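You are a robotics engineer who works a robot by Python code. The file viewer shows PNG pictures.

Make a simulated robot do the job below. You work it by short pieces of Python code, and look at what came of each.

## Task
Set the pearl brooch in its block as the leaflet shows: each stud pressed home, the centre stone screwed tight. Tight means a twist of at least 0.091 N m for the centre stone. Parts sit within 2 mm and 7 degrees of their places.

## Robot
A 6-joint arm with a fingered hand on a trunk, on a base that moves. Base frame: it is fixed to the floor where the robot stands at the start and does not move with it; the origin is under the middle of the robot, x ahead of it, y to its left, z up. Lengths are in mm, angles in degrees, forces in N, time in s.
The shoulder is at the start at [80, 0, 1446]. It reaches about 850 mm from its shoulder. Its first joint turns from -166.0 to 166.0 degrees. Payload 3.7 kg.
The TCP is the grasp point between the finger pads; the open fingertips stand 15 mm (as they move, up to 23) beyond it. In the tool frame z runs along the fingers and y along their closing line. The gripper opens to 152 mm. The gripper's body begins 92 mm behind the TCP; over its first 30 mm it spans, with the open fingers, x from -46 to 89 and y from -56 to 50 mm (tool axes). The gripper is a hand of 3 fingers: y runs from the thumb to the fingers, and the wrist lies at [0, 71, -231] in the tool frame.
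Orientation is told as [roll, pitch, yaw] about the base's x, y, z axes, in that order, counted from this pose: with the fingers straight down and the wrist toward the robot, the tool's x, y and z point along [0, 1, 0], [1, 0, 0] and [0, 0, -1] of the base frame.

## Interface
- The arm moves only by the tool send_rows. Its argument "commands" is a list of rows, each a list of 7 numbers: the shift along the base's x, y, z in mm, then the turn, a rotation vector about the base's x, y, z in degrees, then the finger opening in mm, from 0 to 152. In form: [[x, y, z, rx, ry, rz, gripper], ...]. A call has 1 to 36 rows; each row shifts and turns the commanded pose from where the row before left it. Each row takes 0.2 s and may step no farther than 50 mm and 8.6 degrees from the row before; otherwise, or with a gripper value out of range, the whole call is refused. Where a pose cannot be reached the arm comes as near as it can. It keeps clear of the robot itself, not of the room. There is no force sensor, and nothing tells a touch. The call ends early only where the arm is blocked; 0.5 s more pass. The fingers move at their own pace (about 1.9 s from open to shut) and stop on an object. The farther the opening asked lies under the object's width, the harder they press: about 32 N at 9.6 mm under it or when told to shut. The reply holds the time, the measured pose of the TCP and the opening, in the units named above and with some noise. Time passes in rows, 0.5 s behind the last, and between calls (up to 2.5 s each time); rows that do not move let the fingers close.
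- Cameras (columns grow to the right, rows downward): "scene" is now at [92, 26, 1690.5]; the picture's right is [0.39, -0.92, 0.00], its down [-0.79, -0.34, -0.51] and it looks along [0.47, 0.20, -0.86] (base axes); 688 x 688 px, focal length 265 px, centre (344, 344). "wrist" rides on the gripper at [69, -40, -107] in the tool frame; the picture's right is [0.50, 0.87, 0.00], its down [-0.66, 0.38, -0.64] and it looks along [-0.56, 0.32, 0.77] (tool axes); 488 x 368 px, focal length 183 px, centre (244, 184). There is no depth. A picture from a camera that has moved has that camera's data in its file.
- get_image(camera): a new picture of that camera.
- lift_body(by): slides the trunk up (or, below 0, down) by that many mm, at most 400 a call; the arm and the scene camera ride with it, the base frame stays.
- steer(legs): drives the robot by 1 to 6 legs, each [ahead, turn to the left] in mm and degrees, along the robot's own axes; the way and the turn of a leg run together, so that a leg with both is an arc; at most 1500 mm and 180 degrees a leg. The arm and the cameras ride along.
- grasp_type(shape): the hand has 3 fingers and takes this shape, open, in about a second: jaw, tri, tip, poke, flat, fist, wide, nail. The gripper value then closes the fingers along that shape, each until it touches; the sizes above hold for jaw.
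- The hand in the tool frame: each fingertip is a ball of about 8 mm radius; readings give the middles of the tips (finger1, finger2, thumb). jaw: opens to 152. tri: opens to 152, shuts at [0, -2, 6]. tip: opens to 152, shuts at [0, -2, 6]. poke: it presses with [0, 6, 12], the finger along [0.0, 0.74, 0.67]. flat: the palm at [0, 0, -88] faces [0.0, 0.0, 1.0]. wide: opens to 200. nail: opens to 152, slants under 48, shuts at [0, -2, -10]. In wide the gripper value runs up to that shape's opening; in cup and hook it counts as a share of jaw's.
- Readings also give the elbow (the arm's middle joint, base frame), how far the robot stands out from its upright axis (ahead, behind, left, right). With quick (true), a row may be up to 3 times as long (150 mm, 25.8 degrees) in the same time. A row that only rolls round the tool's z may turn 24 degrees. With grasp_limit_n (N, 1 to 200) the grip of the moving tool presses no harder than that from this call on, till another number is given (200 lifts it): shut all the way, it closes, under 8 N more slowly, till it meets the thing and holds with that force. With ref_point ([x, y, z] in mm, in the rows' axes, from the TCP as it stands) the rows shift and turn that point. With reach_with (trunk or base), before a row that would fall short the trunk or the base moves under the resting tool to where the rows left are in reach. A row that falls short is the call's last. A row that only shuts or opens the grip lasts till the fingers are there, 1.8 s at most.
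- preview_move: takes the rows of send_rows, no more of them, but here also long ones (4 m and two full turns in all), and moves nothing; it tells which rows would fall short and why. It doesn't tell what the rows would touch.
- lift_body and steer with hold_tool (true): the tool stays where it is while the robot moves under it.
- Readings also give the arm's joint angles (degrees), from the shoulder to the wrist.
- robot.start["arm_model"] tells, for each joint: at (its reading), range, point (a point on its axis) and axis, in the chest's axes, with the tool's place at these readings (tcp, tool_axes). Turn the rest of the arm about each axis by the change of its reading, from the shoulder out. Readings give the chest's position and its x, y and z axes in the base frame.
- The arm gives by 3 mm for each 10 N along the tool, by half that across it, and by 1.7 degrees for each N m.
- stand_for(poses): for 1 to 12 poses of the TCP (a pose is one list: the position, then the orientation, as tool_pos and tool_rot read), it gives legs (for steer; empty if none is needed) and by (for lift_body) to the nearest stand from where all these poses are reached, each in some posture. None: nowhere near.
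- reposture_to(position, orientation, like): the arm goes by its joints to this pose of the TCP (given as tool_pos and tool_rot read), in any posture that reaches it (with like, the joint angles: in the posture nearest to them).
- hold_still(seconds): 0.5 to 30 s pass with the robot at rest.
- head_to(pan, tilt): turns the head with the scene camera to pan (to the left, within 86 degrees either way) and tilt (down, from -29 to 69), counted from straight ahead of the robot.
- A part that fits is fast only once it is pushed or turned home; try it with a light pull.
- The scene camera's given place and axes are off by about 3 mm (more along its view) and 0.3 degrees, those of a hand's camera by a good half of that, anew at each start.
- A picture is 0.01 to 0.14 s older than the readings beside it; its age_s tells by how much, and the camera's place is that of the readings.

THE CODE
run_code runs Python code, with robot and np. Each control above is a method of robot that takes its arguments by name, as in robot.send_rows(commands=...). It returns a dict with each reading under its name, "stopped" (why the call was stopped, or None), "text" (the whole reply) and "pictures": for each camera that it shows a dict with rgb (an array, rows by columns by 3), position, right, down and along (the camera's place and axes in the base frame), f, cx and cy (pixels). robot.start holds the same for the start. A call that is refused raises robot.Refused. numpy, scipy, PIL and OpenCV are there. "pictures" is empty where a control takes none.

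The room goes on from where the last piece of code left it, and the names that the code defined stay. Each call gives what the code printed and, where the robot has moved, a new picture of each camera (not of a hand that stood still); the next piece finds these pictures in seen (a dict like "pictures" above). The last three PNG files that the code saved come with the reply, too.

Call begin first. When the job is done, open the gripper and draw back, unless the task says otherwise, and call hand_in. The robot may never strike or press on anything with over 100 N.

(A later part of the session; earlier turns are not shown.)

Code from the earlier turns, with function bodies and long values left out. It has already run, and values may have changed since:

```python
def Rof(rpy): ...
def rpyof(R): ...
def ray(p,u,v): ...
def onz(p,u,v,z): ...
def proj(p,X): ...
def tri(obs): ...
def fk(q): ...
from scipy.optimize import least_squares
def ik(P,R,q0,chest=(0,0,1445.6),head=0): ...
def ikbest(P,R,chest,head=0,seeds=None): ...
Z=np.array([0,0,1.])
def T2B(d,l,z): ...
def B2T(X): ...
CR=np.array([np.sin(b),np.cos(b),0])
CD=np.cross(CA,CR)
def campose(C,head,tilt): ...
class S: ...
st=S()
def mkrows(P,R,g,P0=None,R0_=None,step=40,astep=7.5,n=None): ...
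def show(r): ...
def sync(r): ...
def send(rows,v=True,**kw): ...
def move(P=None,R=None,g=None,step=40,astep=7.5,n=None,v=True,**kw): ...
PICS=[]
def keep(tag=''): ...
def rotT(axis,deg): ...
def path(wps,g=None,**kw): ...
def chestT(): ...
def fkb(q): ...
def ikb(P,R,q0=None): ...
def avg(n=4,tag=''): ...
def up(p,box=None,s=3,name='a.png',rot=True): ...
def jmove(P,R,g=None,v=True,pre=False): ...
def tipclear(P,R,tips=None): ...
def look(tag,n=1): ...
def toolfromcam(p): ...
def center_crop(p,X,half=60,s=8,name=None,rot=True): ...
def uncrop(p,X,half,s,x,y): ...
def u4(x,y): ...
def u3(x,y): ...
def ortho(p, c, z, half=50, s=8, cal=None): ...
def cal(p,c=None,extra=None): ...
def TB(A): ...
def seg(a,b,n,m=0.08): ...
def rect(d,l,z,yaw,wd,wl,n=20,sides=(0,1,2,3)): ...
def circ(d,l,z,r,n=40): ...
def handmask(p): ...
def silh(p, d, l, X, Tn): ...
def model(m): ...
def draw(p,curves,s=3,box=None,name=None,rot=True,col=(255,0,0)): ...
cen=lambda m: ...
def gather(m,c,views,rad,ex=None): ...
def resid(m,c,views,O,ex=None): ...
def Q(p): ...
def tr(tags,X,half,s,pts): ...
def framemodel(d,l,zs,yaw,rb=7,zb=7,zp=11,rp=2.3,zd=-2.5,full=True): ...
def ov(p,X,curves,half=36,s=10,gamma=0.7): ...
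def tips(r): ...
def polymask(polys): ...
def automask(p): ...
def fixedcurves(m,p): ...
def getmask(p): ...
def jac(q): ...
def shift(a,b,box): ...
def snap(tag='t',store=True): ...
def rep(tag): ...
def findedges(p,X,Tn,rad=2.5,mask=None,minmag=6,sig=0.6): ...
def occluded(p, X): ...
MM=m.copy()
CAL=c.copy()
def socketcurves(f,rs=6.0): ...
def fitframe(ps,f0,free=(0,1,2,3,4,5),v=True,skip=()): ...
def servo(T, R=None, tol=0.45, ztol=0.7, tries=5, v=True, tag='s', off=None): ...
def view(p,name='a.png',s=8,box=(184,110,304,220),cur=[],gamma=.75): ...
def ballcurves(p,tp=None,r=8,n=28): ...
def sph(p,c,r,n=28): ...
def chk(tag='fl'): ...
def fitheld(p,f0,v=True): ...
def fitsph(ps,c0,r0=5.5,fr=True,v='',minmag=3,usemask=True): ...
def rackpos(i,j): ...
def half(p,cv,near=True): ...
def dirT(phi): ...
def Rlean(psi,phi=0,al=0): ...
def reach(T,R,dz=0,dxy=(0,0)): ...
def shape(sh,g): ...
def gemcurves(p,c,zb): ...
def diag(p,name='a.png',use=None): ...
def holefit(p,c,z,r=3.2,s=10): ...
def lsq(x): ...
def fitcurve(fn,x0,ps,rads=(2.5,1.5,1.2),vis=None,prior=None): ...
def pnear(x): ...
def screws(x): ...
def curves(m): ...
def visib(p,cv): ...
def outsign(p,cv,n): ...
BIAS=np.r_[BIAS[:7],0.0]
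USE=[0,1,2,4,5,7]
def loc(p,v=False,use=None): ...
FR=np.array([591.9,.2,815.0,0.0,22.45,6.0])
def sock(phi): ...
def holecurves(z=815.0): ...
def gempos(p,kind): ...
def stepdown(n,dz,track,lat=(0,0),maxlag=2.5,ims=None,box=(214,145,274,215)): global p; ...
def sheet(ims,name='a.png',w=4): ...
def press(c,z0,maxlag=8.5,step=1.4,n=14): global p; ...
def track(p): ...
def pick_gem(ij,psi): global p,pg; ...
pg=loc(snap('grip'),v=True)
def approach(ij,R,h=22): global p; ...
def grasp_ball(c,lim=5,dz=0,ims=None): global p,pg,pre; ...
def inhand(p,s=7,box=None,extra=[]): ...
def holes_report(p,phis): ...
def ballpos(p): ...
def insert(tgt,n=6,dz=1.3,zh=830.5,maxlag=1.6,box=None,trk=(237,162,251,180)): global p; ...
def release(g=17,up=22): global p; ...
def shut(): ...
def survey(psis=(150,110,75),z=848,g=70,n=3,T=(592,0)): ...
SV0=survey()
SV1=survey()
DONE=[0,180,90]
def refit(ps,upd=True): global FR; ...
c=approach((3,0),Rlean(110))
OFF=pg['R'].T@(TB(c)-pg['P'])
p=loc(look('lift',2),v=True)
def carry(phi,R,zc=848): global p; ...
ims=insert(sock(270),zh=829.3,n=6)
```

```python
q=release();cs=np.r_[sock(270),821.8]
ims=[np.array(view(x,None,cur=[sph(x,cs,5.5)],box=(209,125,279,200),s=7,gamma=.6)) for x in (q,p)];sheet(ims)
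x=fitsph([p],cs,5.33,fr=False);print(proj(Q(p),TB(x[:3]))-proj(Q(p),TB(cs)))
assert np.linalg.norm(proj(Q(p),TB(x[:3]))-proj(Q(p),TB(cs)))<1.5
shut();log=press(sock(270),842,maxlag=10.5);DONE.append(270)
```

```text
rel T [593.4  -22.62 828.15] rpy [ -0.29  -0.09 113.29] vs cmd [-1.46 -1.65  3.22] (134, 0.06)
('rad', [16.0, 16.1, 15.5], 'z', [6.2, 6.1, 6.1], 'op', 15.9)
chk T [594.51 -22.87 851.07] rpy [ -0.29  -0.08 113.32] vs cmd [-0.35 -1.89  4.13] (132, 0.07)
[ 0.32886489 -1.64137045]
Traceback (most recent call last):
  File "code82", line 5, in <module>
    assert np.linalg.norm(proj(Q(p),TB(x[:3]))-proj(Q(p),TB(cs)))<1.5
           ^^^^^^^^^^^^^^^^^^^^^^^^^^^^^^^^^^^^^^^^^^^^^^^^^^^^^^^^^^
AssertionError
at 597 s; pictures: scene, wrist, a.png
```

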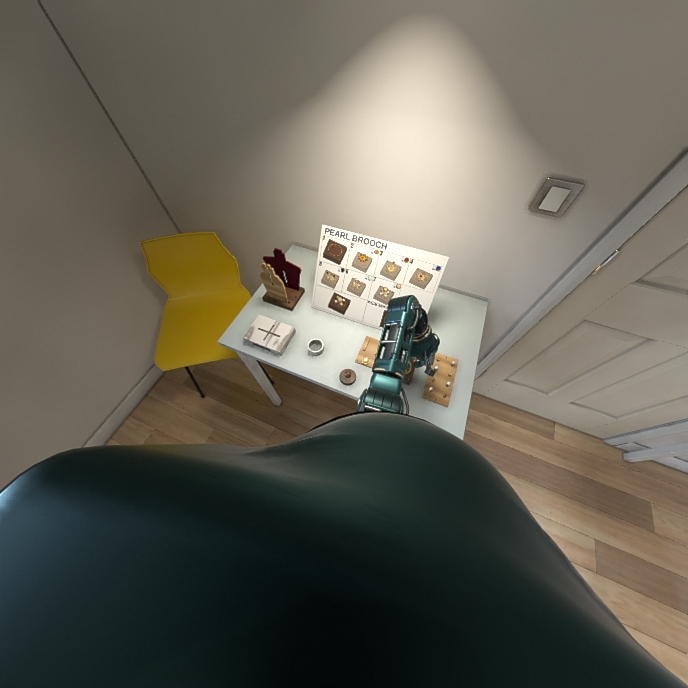

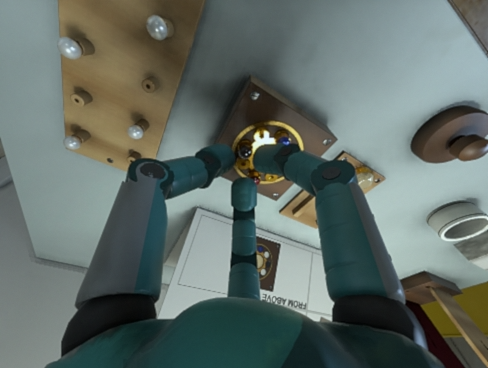

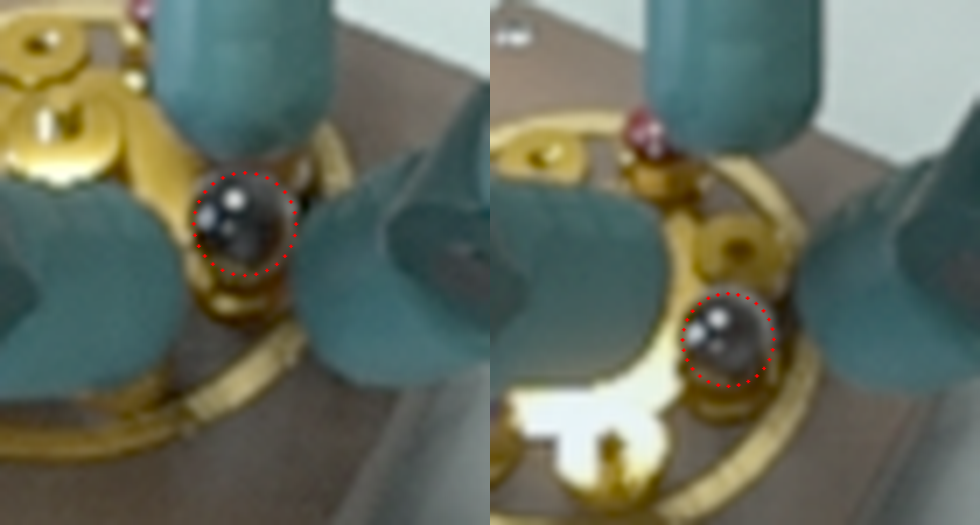

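```python
shut();log=press(sock(270),842,maxlag=11.5);DONE.append(270)
def pulltest(phi,R,zb=823.4,lim=3,up=(1.6,1.5),far=None,g=19):
    global p
    move(st.P+Z*8,v=False);send([[0,0,0,0,0,0,g]],v=False);st.last=robot.hold_still(seconds=1)
    off=np.array([0,0,6.]);c=np.r_[sock(phi),zb];Tt=c-B2T(R@off)
    move(TB(Tt+[1.5,2,22]),R,v=False);move(TB(Tt+[1.5,2,9]),v=False,n=3)
    p=servo(c+[0,0,11],off=off,tol=.6,ztol=1.5,v=False)
    move(st.P-Z*(B2T(p['P']+p['R']@off)[2]-zb),n=5,v=False)
    send([[0,0,0,0,0,0,0]],grasp_limit_n=lim,v=False);st.last=robot.hold_still(seconds=1.5);a=loc(look('pull',2));print(B2T(a['P']+a['R']@off).round(2),tips(st.last));out=[a]
    for dz in up:
        move(st.P+Z*dz,n=2,v=False);b=loc(look('pull',2));out.append(b);print('  hand up',(b['T']-a['T']).round(2),'stud in hand',shift(a,b,(237,160,251,178)).round(2),tips(st.last)[-1])
    move(st.P-Z*(sum(up)+.8),n=3,v=False);send([[0,0,0,0,0,0,g]],v=False);move(st.P+Z*24,n=6,v=False)
    return out
out=pulltest(270,Rlean(90))
sheet([np.array(view(q,None,box=(214,120,304,205),s=5,gamma=.55,cur=holecurves()+[circ(*FR[:2],822,7,24),circ(*sock(270),815,6,24)])) for q in out])
```

```text
start [593.  -22.5 843.2] lag0 4.0
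   [592.04 -22.08 841.28] lag 3.48 ([6.8, 5.8, 6.4], 'z', [4.9, 5.9, 6.2], 'op', 0.0) (122, 0.07)
   [592.09 -22.13 839.96] lag 3.56 ([6.8, 5.8, 6.4], 'z', [4.9, 5.9, 6.2], 'op', 0.0) (125, 0.09)
   [592.32 -21.95 839.04] lag 4.03 ([6.8, 5.8, 6.4], 'z', [4.9, 5.9, 6.2], 'op', 0.0) (123, 0.08)
   [592.41 -22.09 837.74] lag 4.13 ([7.2, 6.8, 6.4], 'z', [5.8, 6.0, 6.2], 'op', 0.0) (128, 0.07)
   [592.59 -22.14 837.  ] lag 4.8 ([8.4, 7.9, 7.0], 'z', [6.6, 7.0, 7.3], 'op', 0.0) (123, 0.07)
   [592.72 -22.26 836.68] lag 5.88 ([8.4, 7.9, 7.0], 'z', [6.6, 7.0, 7.3], 'op', 0.0) (121, 0.06)
   [592.77 -22.28 836.5 ] lag 7.1 ([8.4, 7.9, 7.0], 'z', [6.6, 7.0, 7.3], 'op', 0.0) (120, 0.06)
   [592.74 -22.36 836.28] lag 8.27 ([8.4, 7.9, 7.0], 'z', [6.6, 7.0, 7.3], 'op', 0.0) (126, 0.08)
   [592.98 -22.45 836.15] lag 9.54 ([8.4, 8.5, 5.9], 'z', [6.6, 5.4, 7.1], 'op', 0.0) (117, 0.08)
   [593.15 -22.51 835.91] lag 10.71 ([8.4, 6.8, 6.5], 'z', [6.6, 5.9, 8.2], 'op', 0.0) (118, 0.07)
   [593.1  -22.53 835.85] lag 12.05 ([8.4, 6.8, 5.5], 'z', [6.6, 5.9, 7.4], 'op', 0.0) (119, 0.09)
   held [593.22 -22.53 835.84]
[593.26 -22.03 824.04] ('rad', [12.1, 11.5, 11.1], 'z', [5.9, 6.1, 5.8], 'op', 6.4)
  hand up [-0.04  0.02  0.81] stud in hand [ 0.07 -0.29] 6.4
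  hand up [0.13 0.02 2.14] stud in hand [ 0.07 -0.35] 6.4
at 628 s; pictures: scene, wrist, a.png
```

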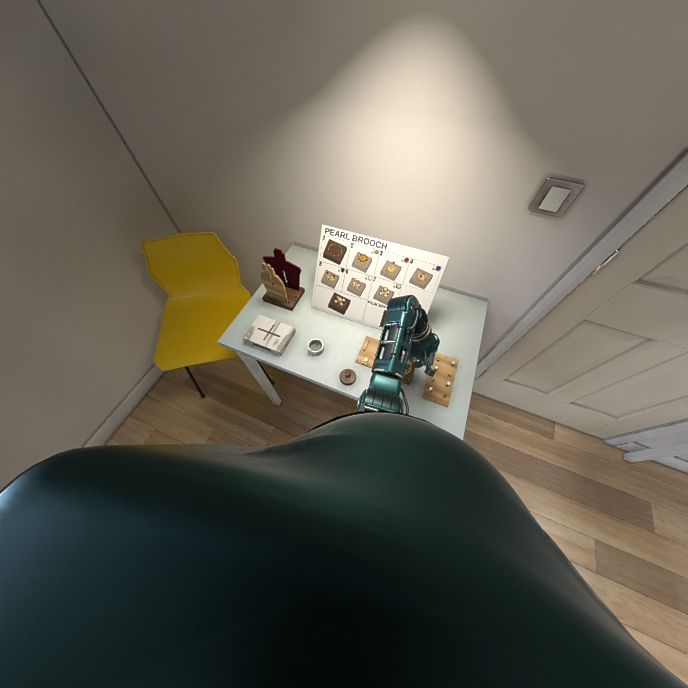

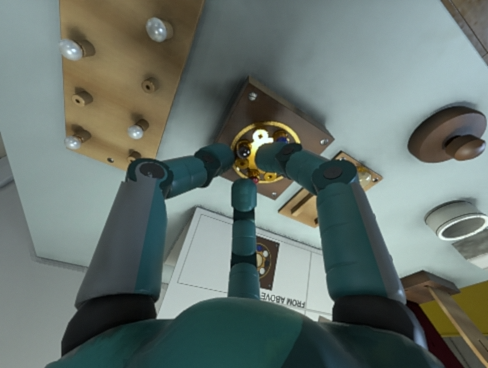

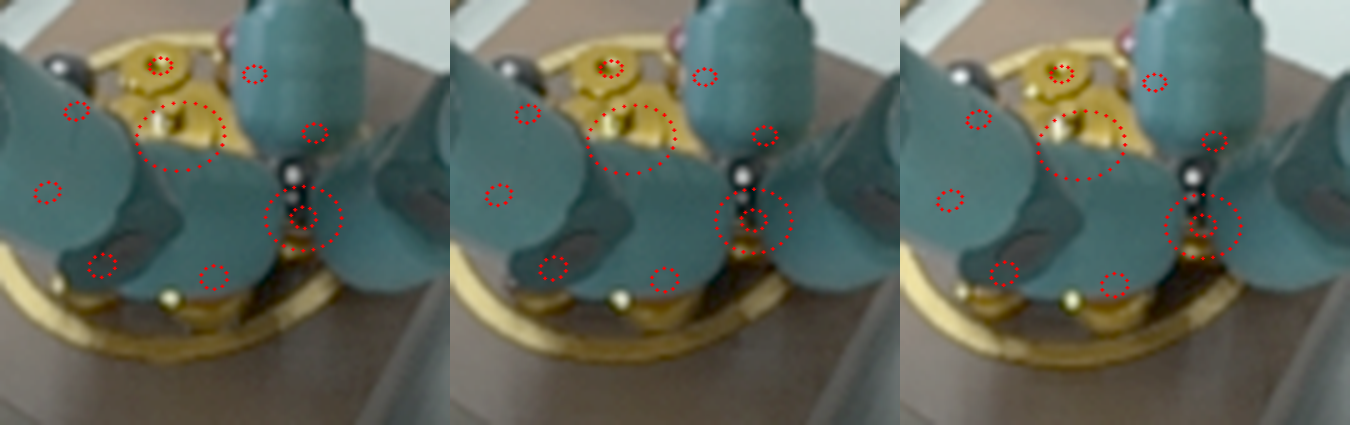

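```python
SV2=survey();refit(SV2)
ch=np.array(st.last['chest position']);AL=28
for phi,psi in ((135,135),(225,105),(45,165),(315,75)):
    R=Rlean(psi,phi,AL)
    for dz,dd in ((0,0),(-50,0),(-90,0),(0,50)):
        print(phi,dz,dd,'place',*reach(np.r_[sock(phi),820]-B2T(R@[0,0,5.6]),R,dz,(dd,0)),'above',*reach(np.r_[sock(phi),852]-B2T(R@[0,0,5.6]),R,dz,(dd,0)))
        if phi!=315: break
for rel in (0,-120,120):
    for ij in ((0,0),(1,1),(2,0),(3,1)):
        for psi in (100,130):
            R=Rlean(psi,psi-rel,AL);print(rel,ij,psi,*reach(np.r_[rackpos(*ij),806]-B2T(R@[0,0,5.6]),R),*reach(np.r_[rackpos(*ij),852]-B2T(R@[0,0,5.6]),R))
```

```text
frame [592.43   1.15 815.05   1.36  22.6    6.05] 177 0.24
  holes [(135, [-0.29, 1.11]), (315, [-0.15, 1.21]), (135, [-0.13, 1.27]), (315, [0.11, 1.11]), (135, [-0.26, 1.11])]
  frame [592.33   1.03   1.53]
135 0 0 place [ -25.    6.    0.   86.  -66.  -72. -100.] 0.0 above [ -25.    6.    0.   93.  -64.  -75. -106.] 0.0
225 0 0 place [   5.    5.    0.   98.  -18.  -74. -101.] 0.0 above [   5.    6.    0.  104.  -18.  -80. -103.] 0.0
45 0 0 place [ -14.   36.    0.   50.  -33.  -73. -154.] 0.0 above [ -14.   34.    0.   59.  -32.  -80. -158.] 0.0
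315 0 0 place [  3.  55.   0.  13. -21. -92. -82.] 26.3 above [  3.  57.   0.  13. -21. -96. -84.] 14.5
315 -50 0 place [  3.  59.   0.  13. -21. -98. -84.] 8.4 above [   3.   58.    0.   23.  -22. -107.  -88.] 0.0
315 -90 0 place [   3.   56.    0.   28.  -23. -110.  -89.] 0.0 above [   3.   57.    0.   32.  -24. -115.  -92.] 7.1
315 0 50 place [   3.   44.    0.   34.  -22. -104.  -87.] 0.0 above [   3.   41.    0.   47.  -23. -113.  -91.] 0.0
0 (0, 0) 100 [ -9.  15.   0.  71. -68. -88. -86.] 0.0 [ -9.  14.   0.  83. -68. -91. -96.] 0.0
0 (0, 0) 130 [  -4.   -1.    0.   91.  -63.  -57. -105.] 0.0 [  -4.   -1.    0.  101.  -58.  -62. -115.] 0.0
0 (1, 1) 100 [ -2.  22.   0.  60. -69. -79. -85.] 0.0 [ -2.  20.   0.  73. -67. -83. -96.] 0.0
0 (1, 1) 130 [   5.    6.    0.   82.  -61.  -49. -109.] 0.0 [   5.    6.    0.   93.  -55.  -54. -120.] 0.0
0 (2, 0) 100 [ -8.  33.   0.  39. -70. -81. -75.] 0.0 [ -8.  29.   0.  57. -68. -86. -88.] 0.0
0 (2, 0) 130 [  -3.   14.    0.   73.  -66.  -55. -101.] 0.0 [  -3.   13.    0.   84.  -60.  -60. -112.] 0.0
0 (3, 1) 100 [ -1.  47.   0.  13. -75. -71. -64.] 11.1 [ -1.  40.   0.  38. -70. -78. -81.] 0.0
0 (3, 1) 130 [   4.   22.    0.   60.  -67.  -47. -100.] 0.0 [   4.   20.    0.   73.  -59.  -52. -113.] 0.0
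-120 (0, 0) 100 [  21.    4.    0.   96.  -13.  -68. -111.] 0.0 [  21.    5.    0.  105.  -12.  -78. -113.] 0.0
-120 (0, 0) 130 [  27.   10.    0.   88.    9.  -65. -150.] 0.0 [  27.   11.    0.   97.    9.  -75. -149.] 0.0
-120 (1, 1) 100 [  25.   14.    0.   83.  -10.  -64. -115.] 0.0 [  25.   14.    0.   92.  -10.  -74. -117.] 0.0
-120 (1, 1) 130 [  31.   21.    0.   73.   12.  -61. -155.] 0.0 [  31.   21.    0.   82.   11.  -71. -153.] 0.0
-120 (2, 0) 100 [  17.   18.    0.   78.  -16.  -64. -105.] 0.0 [  17.   18.    0.   87.  -15.  -74. -108.] 0.0
-120 (2, 0) 130 [  22.   24.    0.   68.    7.  -58. -146.] 0.0 [  22.   23.    0.   78.    6.  -68. -144.] 0.0
-120 (3, 1) 100 [  21.   28.    0.   60.  -14.  -57. -108.] 0.0 [  21.   28.    0.   71.  -13.  -67. -111.] 0.0
-120 (3, 1) 130 [  26.   37.    0.   44.   10.  -48. -152.] 0.0 [  26.   35.    0.   58.    9.  -60. -149.] 0.0
120 (0, 0) 100 [   9.   45.    0.   29.  -32.  -86. -112.] 0.0 [   9.   40.    0.   49.  -33.  -99. -120.] 0.0
120 (0, 0) 130 [   4.   33.    0.   52.  -34.  -82. -139.] 0.0 [   4.   32.    0.   64.  -34.  -91. -145.] 0.0
120 (1, 1) 100 [  13.   53.    0.   13.  -34.  -76. -111.] 28.5 [  13.   57.    0.   13.  -33.  -81. -113.] 11.1
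120 (1, 1) 130 [   9.   52.    0.   13.  -38.  -63. -131.] 4.3 [   9.   44.    0.   42.  -34.  -79. -143.] 0.0
120 (2, 0) 100 [   8.   55.    0.   13.  -32.  -77. -106.] 49.0 [   8.   58.    0.   13.  -32.  -82. -109.] 32.2
120 (2, 0) 130 [   4.   53.    0.   13.  -37.  -65. -127.] 27.2 [   4.   57.    0.   13.  -36.  -70. -130.] 9.6
120 (3, 1) 100 [  12.   56.    0.   13.  -34.  -73. -108.] 82.2 [  12.   60.    0.   13.  -33.  -78. -111.] 66.2
120 (3, 1) 130 [   8.   55.    0.   13.  -38.  -60. -130.] 58.4 [   8.   59.    0.   13.  -37.  -65. -133.] 41.5
at 638 s; pictures: scene, wrist
```

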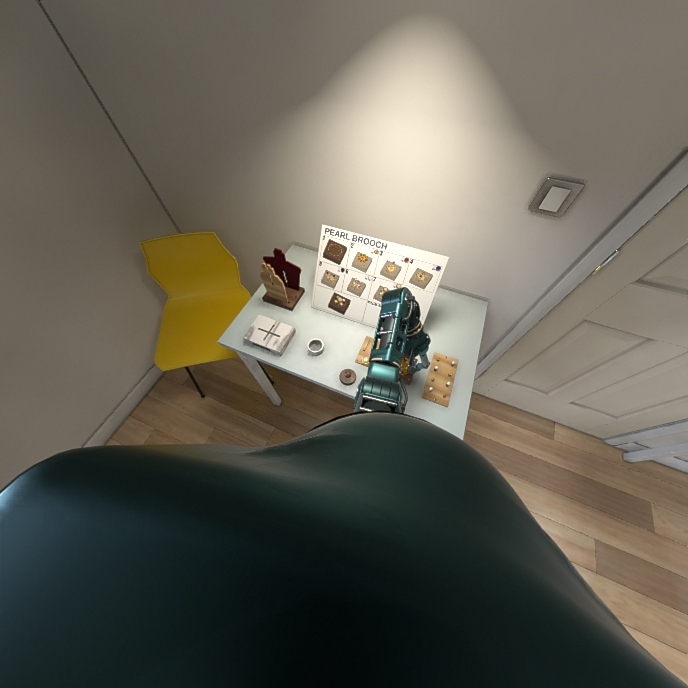

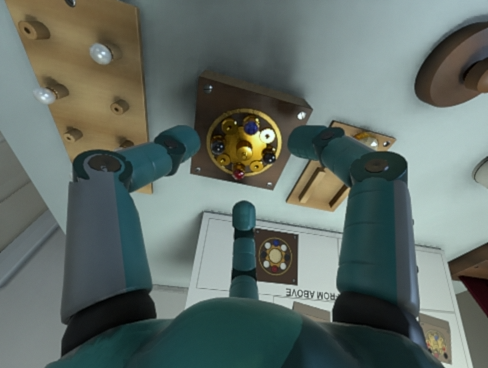

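```python
GZ=5.6
move(T2B(600,-50,865),Rlean(125),v=False);send([[0,0,0,0,0,0,21]],v=False);st.last=robot.hold_still(seconds=1)
R=Rlean(135,135,AL)
c=approach((2,0),R);print(p['T'],p['fit']);diag(p,'b.png')
view(p,cur=[sph(p,c,5.5)],box=(204,125,284,205),s=9)
```

```text
[ 630.46033816 -109.04323513  826.46956735] (130, 0.11)
at 646 s; pictures: scene, wrist, b.png, a.png
```

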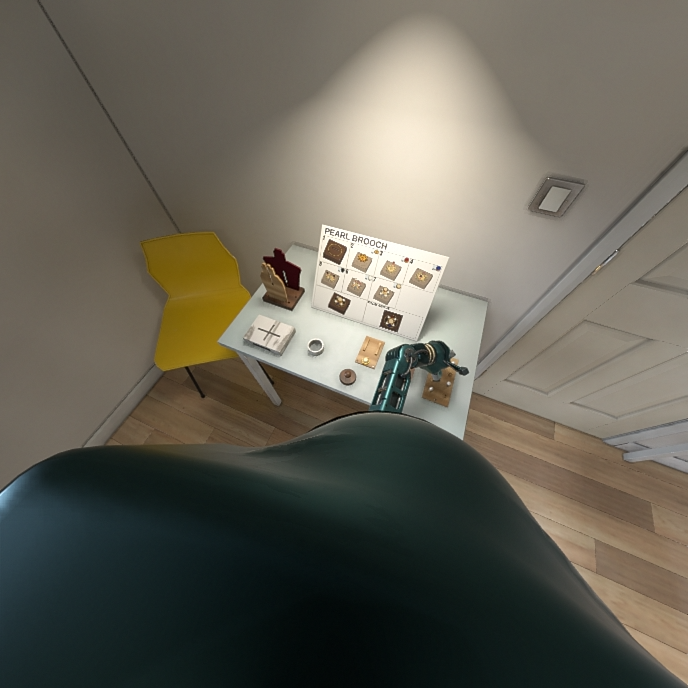

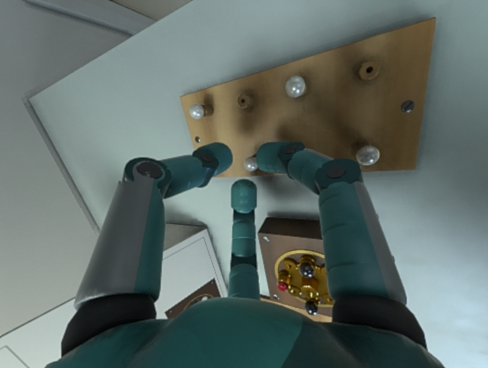

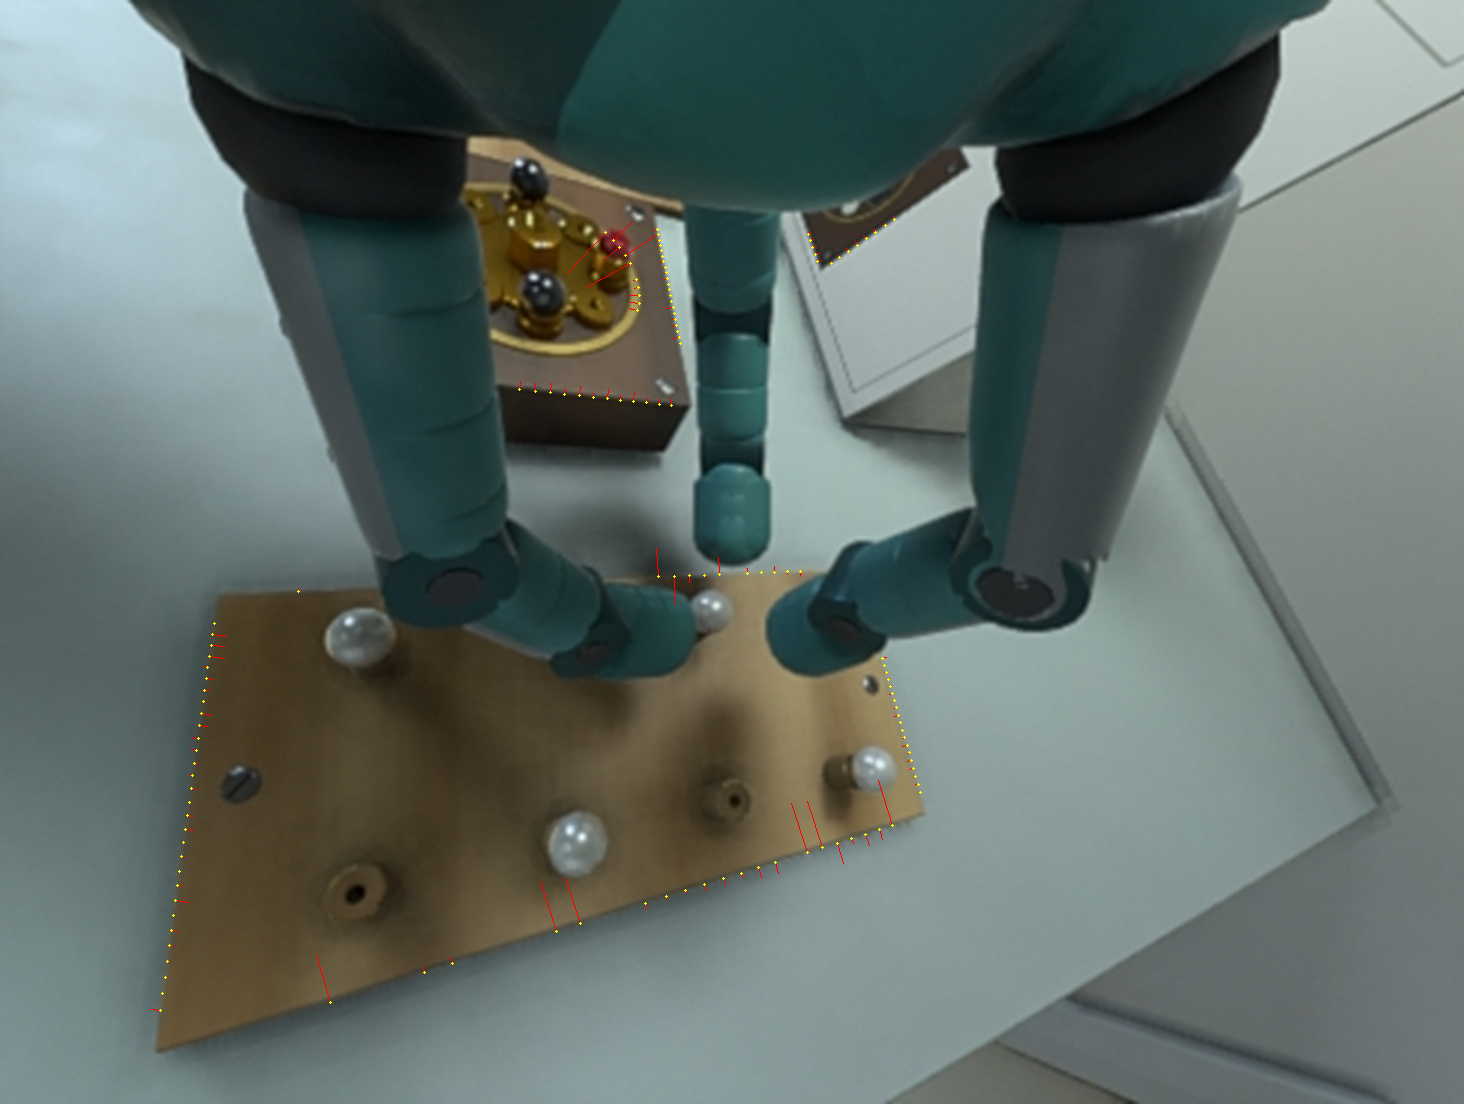

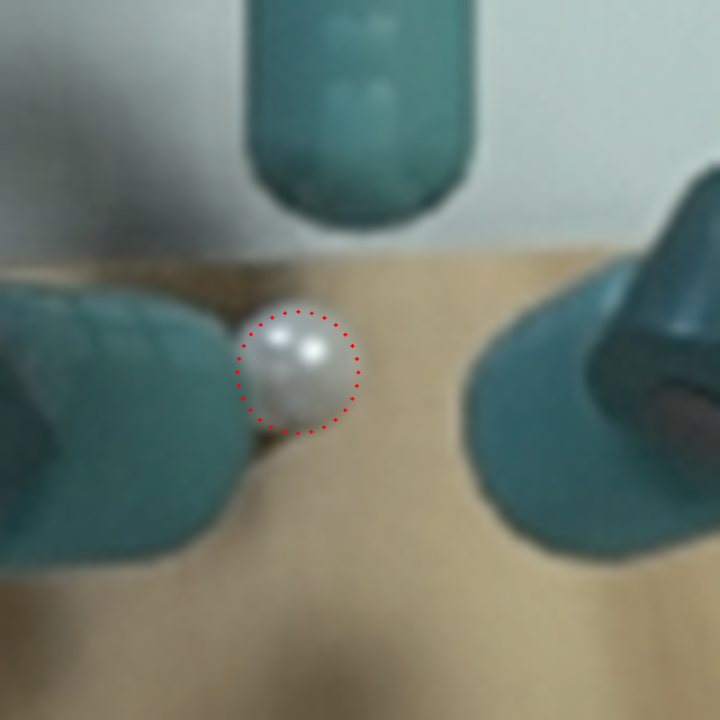

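```python
c=c+[0,.2,0]
ims=grasp_ball(c,dz=0)
OFF=pg['R'].T@(TB(c)-pg['P']);print(OFF)
move(st.P+Z*2.5,n=2,v=False);p=loc(look('lift',2),v=True);print(tips(st.last));ims.append(inhand(p));sheet(ims)
```

```text
pre [ 632.28 -110.09  806.21] [ 632.61 -110.26  806.6 ]
('rad', [12.5, 11.1, 11.1], 'z', [6.0, 6.4, 7.1], 'op', 7.3)
grip T [ 630.77 -109.05  811.68] rpy [ -0.09  27.88 158.08] vs cmd [ 0.6  -2.56  3.83] (106, 0.13)
[-0.43785814  0.46939066  5.49971226]
lift T [ 630.92 -109.29  813.47] rpy [ -0.07  27.77 158.12] vs cmd [ 0.75 -2.8   3.13] (107, 0.11)
('rad', [12.5, 11.1, 11.1], 'z', [6.0, 6.4, 7.1], 'op', 7.0)
at 653 s; pictures: scene, wrist, a.png
```

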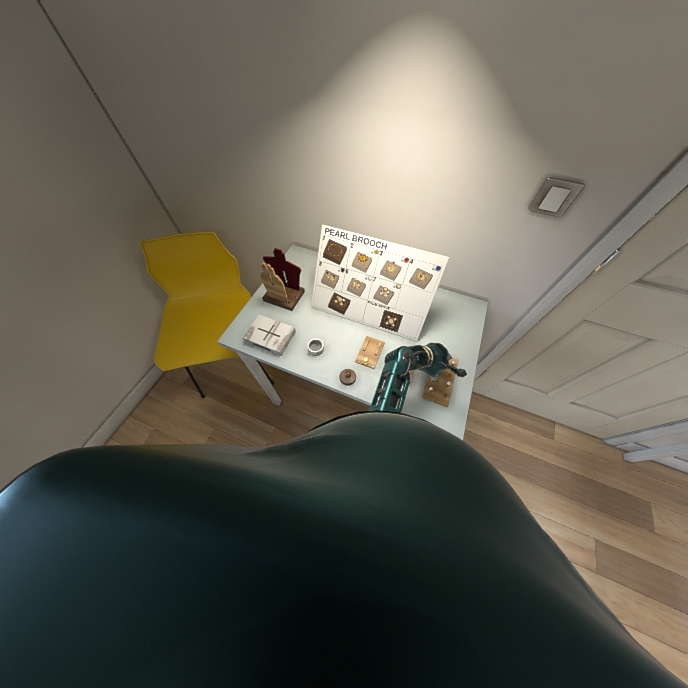

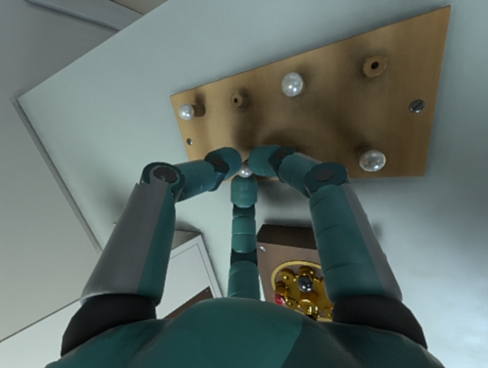

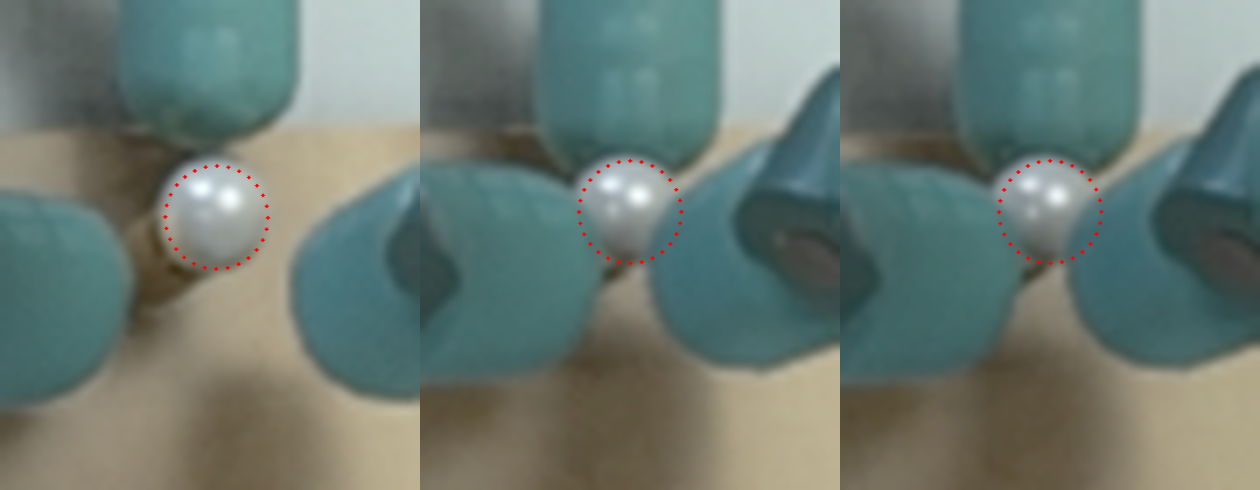

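```python
OFF=OFF+0.2*CR+0.4*CD
carry(135,Rlean(135+FR[3],135+FR[3],AL),zc=850)
diag(p,'a.png')
```

```text
lifted ('rad', [12.5, 11.1, 10.8], 'z', [6.0, 6.4, 6.3], 'op', 7.0)
over T [575.83  17.77 855.53] rpy [ -0.35  27.79 159.5 ] vs cmd [-0.02 -1.47  1.53] (140, 0.07)
('rad', [12.5, 11.1, 10.8], 'z', [6.0, 6.4, 6.3], 'op', 7.7)
frame [591.84   1.13 815.05   2.14  22.6    6.05] 33 0.14
  holes [(225, [0.01, 0.14])]
  frame [592.03   1.26   2.23]
at 659 s; pictures: scene, wrist, b.png, a.png
```

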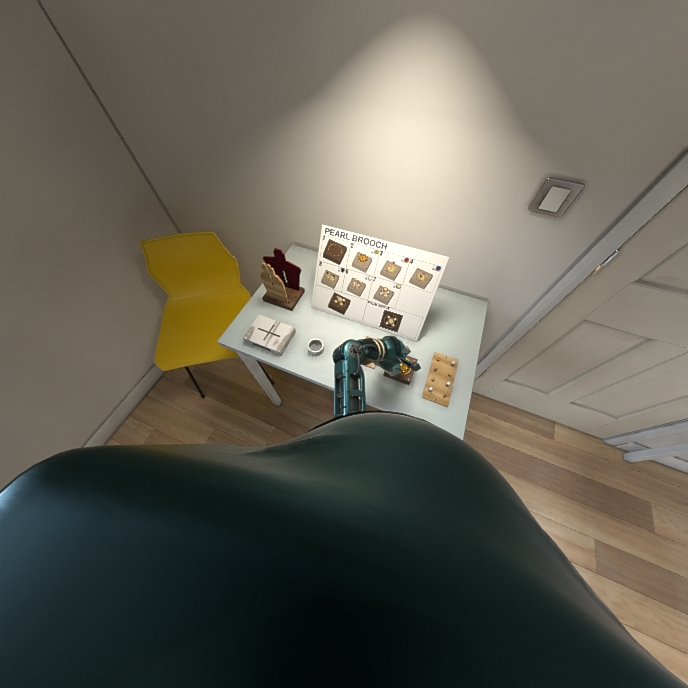

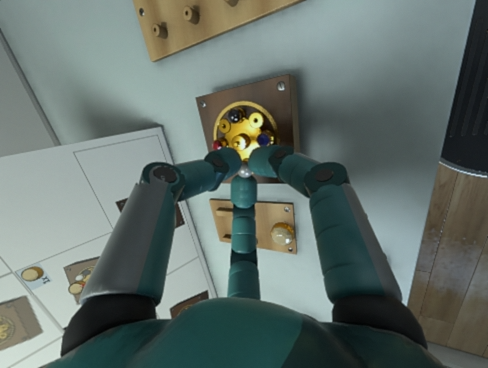

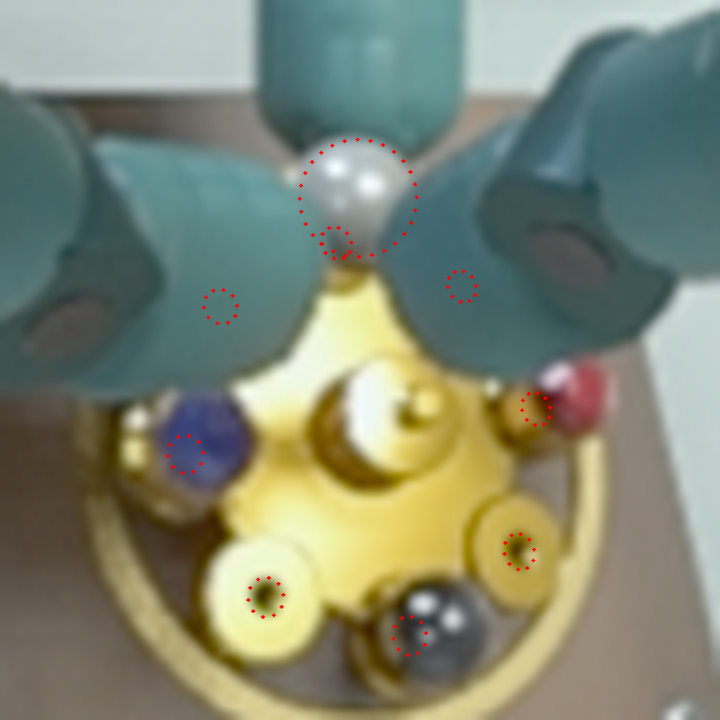

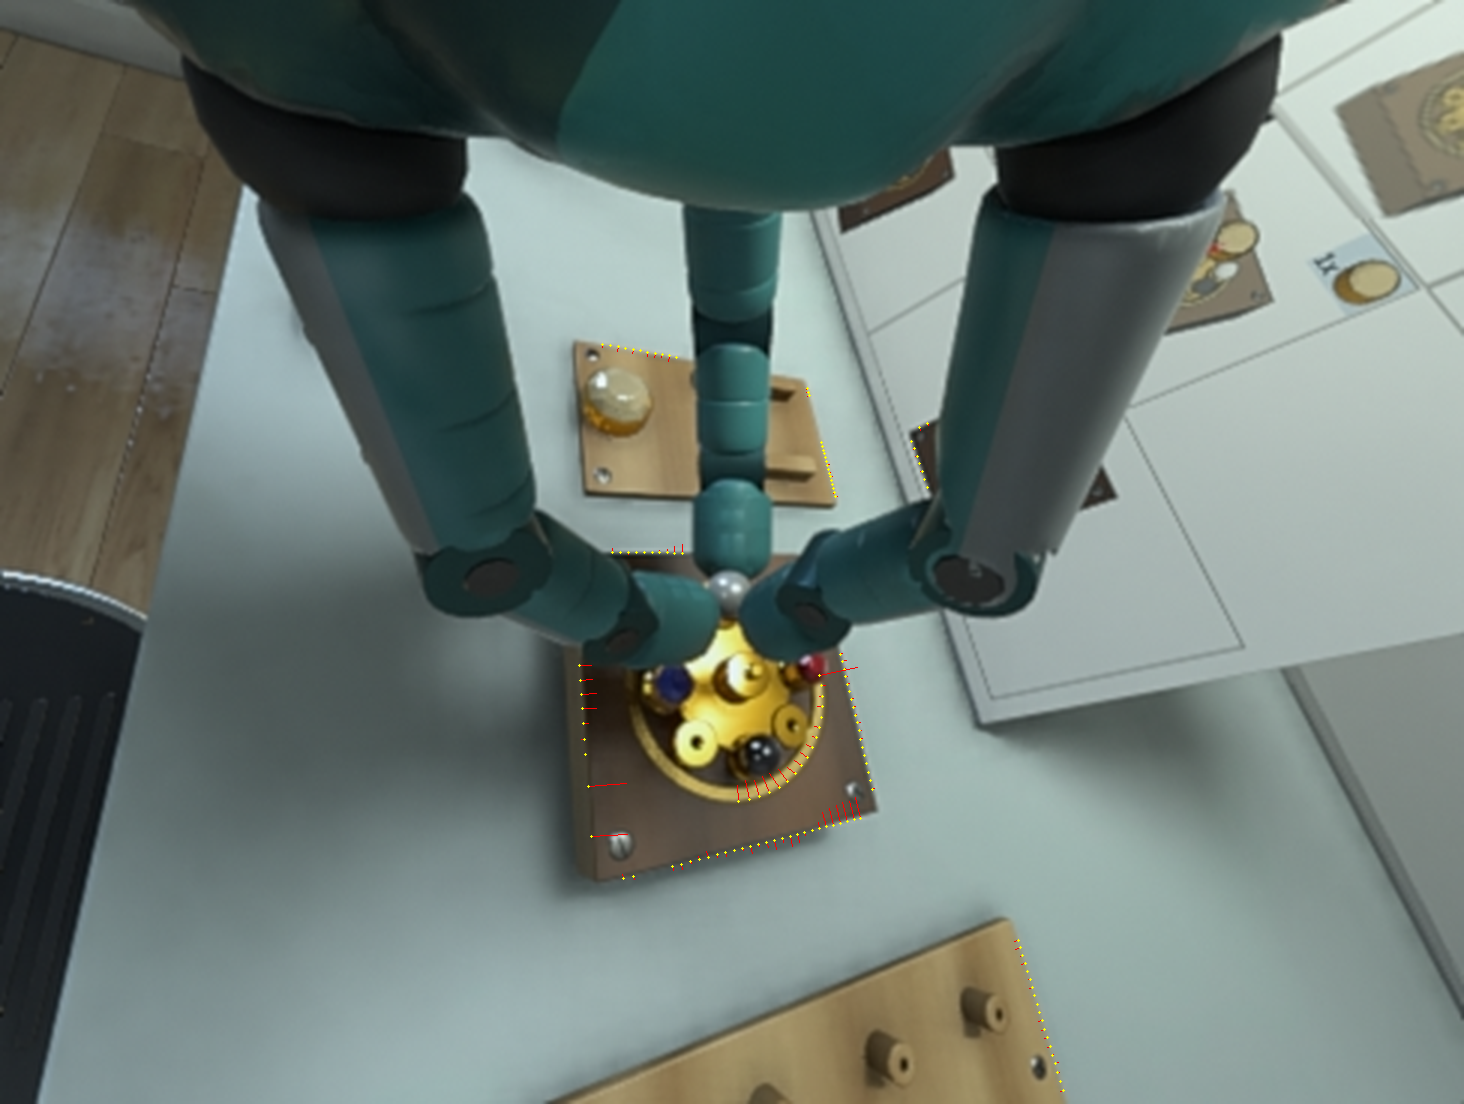

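```python
ims=insert(sock(135),zh=830,n=7,box=(204,125,284,205));sheet(ims)
```

```text
hover [577.22  19.75 828.77] lag0 2.05
   [0.54 0.49 6.88] lag 1.21 inhand [-0.03  0.06] [12.6, 11.5, 10.6] 7.4
   [0.43 0.47 5.8 ] lag 1.43 inhand [0.01 0.12] [12.6, 12.1, 10.6] 7.4
   [0.54 0.52 4.72] lag 1.65 inhand [-0.02  0.02] [12.6, 12.2, 10.6] 7.3
at 671 s; pictures: scene, wrist, a.png
```

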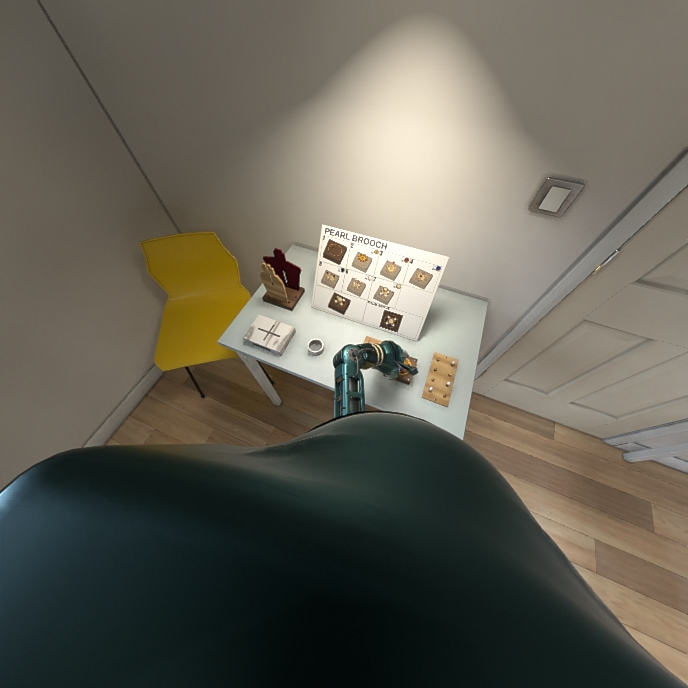

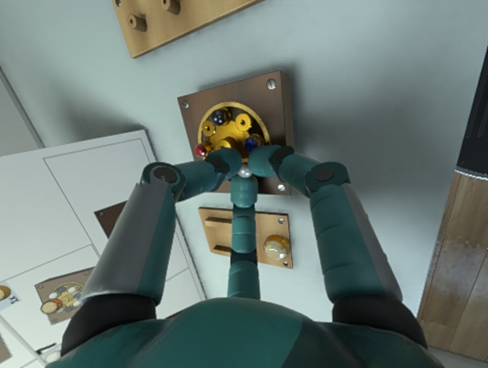

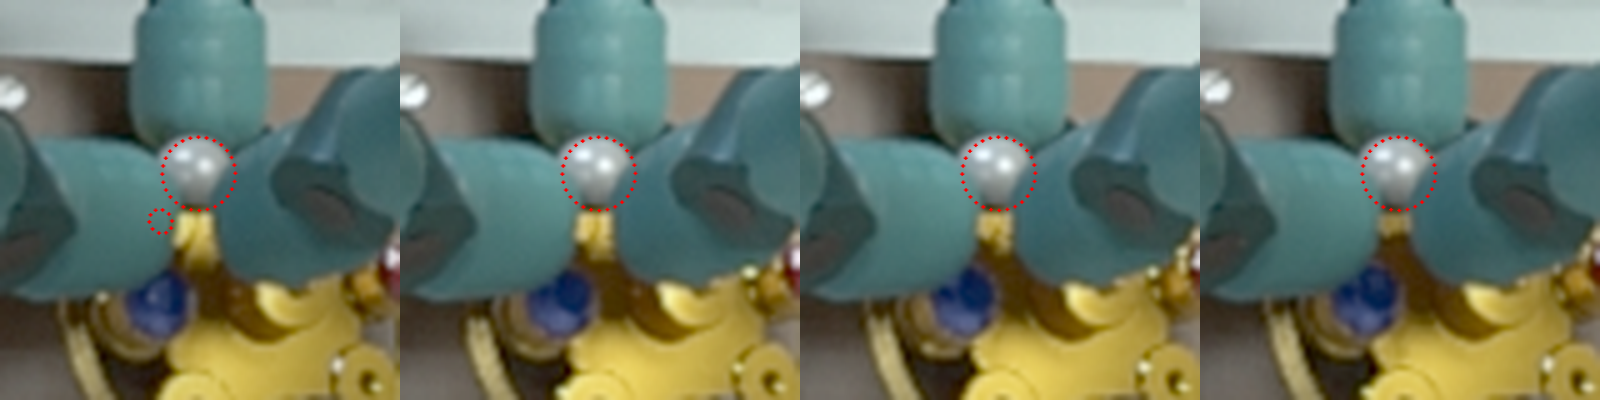

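```python
def loc1(p,e,use):
    cvs=curves(MM);mask=getmask(p)
    for rad in (2.5,2,1.5,1.2):
        q=cal(p,CAL,e);XS=[];ES=[];NS=[];BS=[];WS=[]
        for k in use:
            cv=cvs[k];E,n,ok=findedges(q,*cv[0],rad,mask);ok&=visib(q,cv)
            if k in(4,5): ok&=~occluded(q,cv[0][0])
            XS.append(TB(cv[0][0])[ok]);ES.append(E[ok]);NS.append((n*outsign(q,cv,n)[:,None])[ok]);BS.append(np.full(ok.sum(),BIAS[k]));WS.append(np.full(ok.sum(),[1,.6,.6,.6,.7,.7,.6,.7][k]))
        XS,ES,NS=map(np.vstack,(XS,ES,NS));BS=np.concatenate(BS);WS=np.concatenate(WS)
        f=lambda e:((proj(cal(p,CAL,e),XS)-ES)*NS).sum(1)+BS
        sc=.25 if rad<2 else .6
        def g(e):
            r=f(e);return np.r_[WS*np.sign(r)*sc*np.sqrt(np.log1p((r/sc)**2))/.3,e[:3]/.55,e[3:]/.06]
        e=least_squares(g,e,method='lm').x
    r=f(e);return e,(WS*np.exp(-(r/.3)**2)).sum()-.3*((e[:3]/.55)**2).sum(),len(XS),np.median(np.abs(r))
def loc(p,v=False,use=None):
    use=USE if use is None else use
    c=[loc1(p,np.r_[a,b,0,0,0,0.],use) for a,b in ((0,0),(1.2,1.2),(-1.2,1.2),(1.2,-1.2),(-1.2,-1.2))]
    e,sc,n,md=max(c,key=lambda x:x[1])
    p['ex']=e;p['P'],p['R']=toolfromcam(cal(p,np.zeros(6),e));p['T']=B2T(p['P']);p['fit']=(n,round(float(md),2),round(float(sc)))
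    if v: print(p['tag'],'T',p['T'].round(2),'rpy',rpyof(p['R']).round(2),'vs cmd',B2T(p['P']-p['cmdP']).round(2),p['fit'])
    return p
for q in PICS[-12:]:
    old=ballpos(q) if 'P' in q else None;loc(q);print(np.round(old,2),ballpos(q).round(2),'cmd',B2T(q['P']-q['cmdP']).round(1),q['fit'],q['ex'].round(2))
print(sock(135))
```

```text
[576.78  16.73 832.37] [576.76  16.75 832.38] cmd [ 0.7 -1.2  2.9] (124, 0.08, 80) [-0.35 -0.29 -0.38  0.03 -0.05  0.01]
[574.45  16.18 830.37] [574.44  16.19 830.35] cmd [-0.9 -1.5  3.2] (124, 0.06, 82) [-0.48 -0.94  0.41  0.04 -0.04  0.06]
[575.66  16.64 830.22] [575.63  16.66 830.24] cmd [-1.  -1.3  3.4] (121, 0.08, 79) [-0.6   0.3   0.28  0.03 -0.06 -0.01]
[576.46  17.15 829.39] [576.44  17.17 829.4 ] cmd [-0.5 -0.6  2.8] (126, 0.09, 77) [-1.56 -0.4  -0.86  0.04 -0.09 -0.02]
[576.54  16.71 829.51] [576.53  16.73 829.51] cmd [-0.  -0.5  2.4] (122, 0.07, 76) [-1.58 -0.43 -0.74  0.03 -0.09 -0.03]
[575.97  15.76 830.57] [575.95  15.77 830.57] cmd [-0.2 -1.3  3.1] (121, 0.07, 79) [-0.78  0.15 -0.32  0.02 -0.05 -0.03]
[575.93  15.87 830.7 ] [575.91  15.88 830.7 ] cmd [-0.3 -1.7  3.6] (123, 0.06, 82) [-0.81  0.1  -0.24  0.02 -0.06 -0.03]
[575.67  16.2  829.71] [575.67  16.2  829.7 ] cmd [-0.6 -1.9  3.2] (123, 0.07, 79) [-1.    0.39 -0.67  0.   -0.06 -0.01]
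[577.22  19.75 828.77] [576.63  16.83 829.5 ] cmd [ 0.  -1.5  2.8] (122, 0.06, 78) [-1.01 -0.95 -1.26  0.04 -0.06  0.  ]
[576.58  16.96 828.68] [576.57  16.97 828.67] cmd [-0.  -1.3  3.2] (122, 0.07, 84) [-0.55  0.1   0.05 -0.01 -0.06  0.02]
[576.47  16.94 827.6 ] [576.43  16.96 827.62] cmd [-0.2 -1.3  3.5] (120, 0.08, 75) [-1.01 -0.22  0.42  0.05 -0.07 -0.03]
[576.58  16.99 826.52] [576.57  17.   826.52] cmd [-0.  -1.3  3.7] (120, 0.07, 81) [-0.34 -0.55 -0.03  0.05 -0.04 -0.03]
[576.03852466  16.46888634]
at 671 s; pictures: none, as the robot has not moved
```

```python
def insert(tgt,dz=1.25,zh=829.3,maxlag=1.7,box=(204,125,284,205),trk=(237,162,251,180),zend=1.2):
    global p
    p=loc(snap('ins'));move(st.P+TB(np.r_[tgt,zh+.5]-ballpos(p)),n=5,v=False)
    n0=len(PICS);p=servo([*tgt,zh],off=OFF,tol=.45,ztol=1.0,tries=8,v=False);ref=p
    l0=np.median([q['T'][2]-B2T(q['cmdP'])[2] for q in PICS[n0:]])
    print('hover',(ballpos(p)-[*tgt,821.8]).round(2),'lag0',l0.round(2));ims=[inhand(p,4,box,[circ(*tgt,815,2,10)])]
    for k in range(12):
        b=ballpos(p)-[*tgt,821.8];d=np.array([0,0,-dz])
        if b[2]>4.9 and np.hypot(*b[:2])>.55:
            d[:2]=-b[:2]*.7
            if b[2]<6.2 and k<6: d[2]=.3
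        move(st.P+TB(d),n=2,v=False);p=loc(snap('ins'));lag=p['T'][2]-B2T(st.P)[2]-l0
        try: sh=shift(ref,p,trk)
        except Exception: sh=np.array([9,9.])
        b=ballpos(p)-[*tgt,821.8];print('  ',b.round(2),'lag',lag.round(2),'inhand',sh.round(2),tips(st.last)[1],st.last['opening'],p['fit']);ims.append(inhand(p,4,box))
        if lag>maxlag or np.abs(sh).max()>1.2 or b[2]<zend: break
    return ims
move(st.P+Z*3,n=2,v=False)
ims=insert(sock(135));sheet(ims)
```

```text
hover [-0.09 -0.1   7.36] lag0 3.21
   [-0.22 -0.04  6.27] lag 0.09 inhand [ 0.06 -0.02] [12.6, 11.8, 10.6] 7.8 (122, 0.09, 75)
   [-0.69  0.07  5.47] lag 0.53 inhand [-0.27 -0.42] [12.3, 11.8, 10.8] 6.5 (122, 0.07, 78)
   [-0.43 -0.4   5.57] lag 0.34 inhand [-0.13 -0.08] [12.3, 11.8, 10.8] 7.6 (125, 0.1, 75)
   [0.34 0.15 5.56] lag 0.03 inhand [-0.12 -0.13] [12.3, 11.6, 10.8] 7.4 (124, 0.05, 80)
   [0.79 0.28 3.93] lag -0.35 inhand [-0.12 -0.07] [12.3, 11.7, 10.8] 7.5 (123, 0.09, 76)
   [-0.61 -0.01  3.35] lag 0.32 inhand [0.32 0.72] [11.2, 10.3, 9.1] 7.4 (118, 0.09, 73)
   [ 0.43 -0.39  2.16] lag 0.38 inhand [1.15 1.22] [11.2, 8.1, 8.7] 6.5 (116, 0.06, 74)
at 680 s; pictures: scene, wrist, a.png
```

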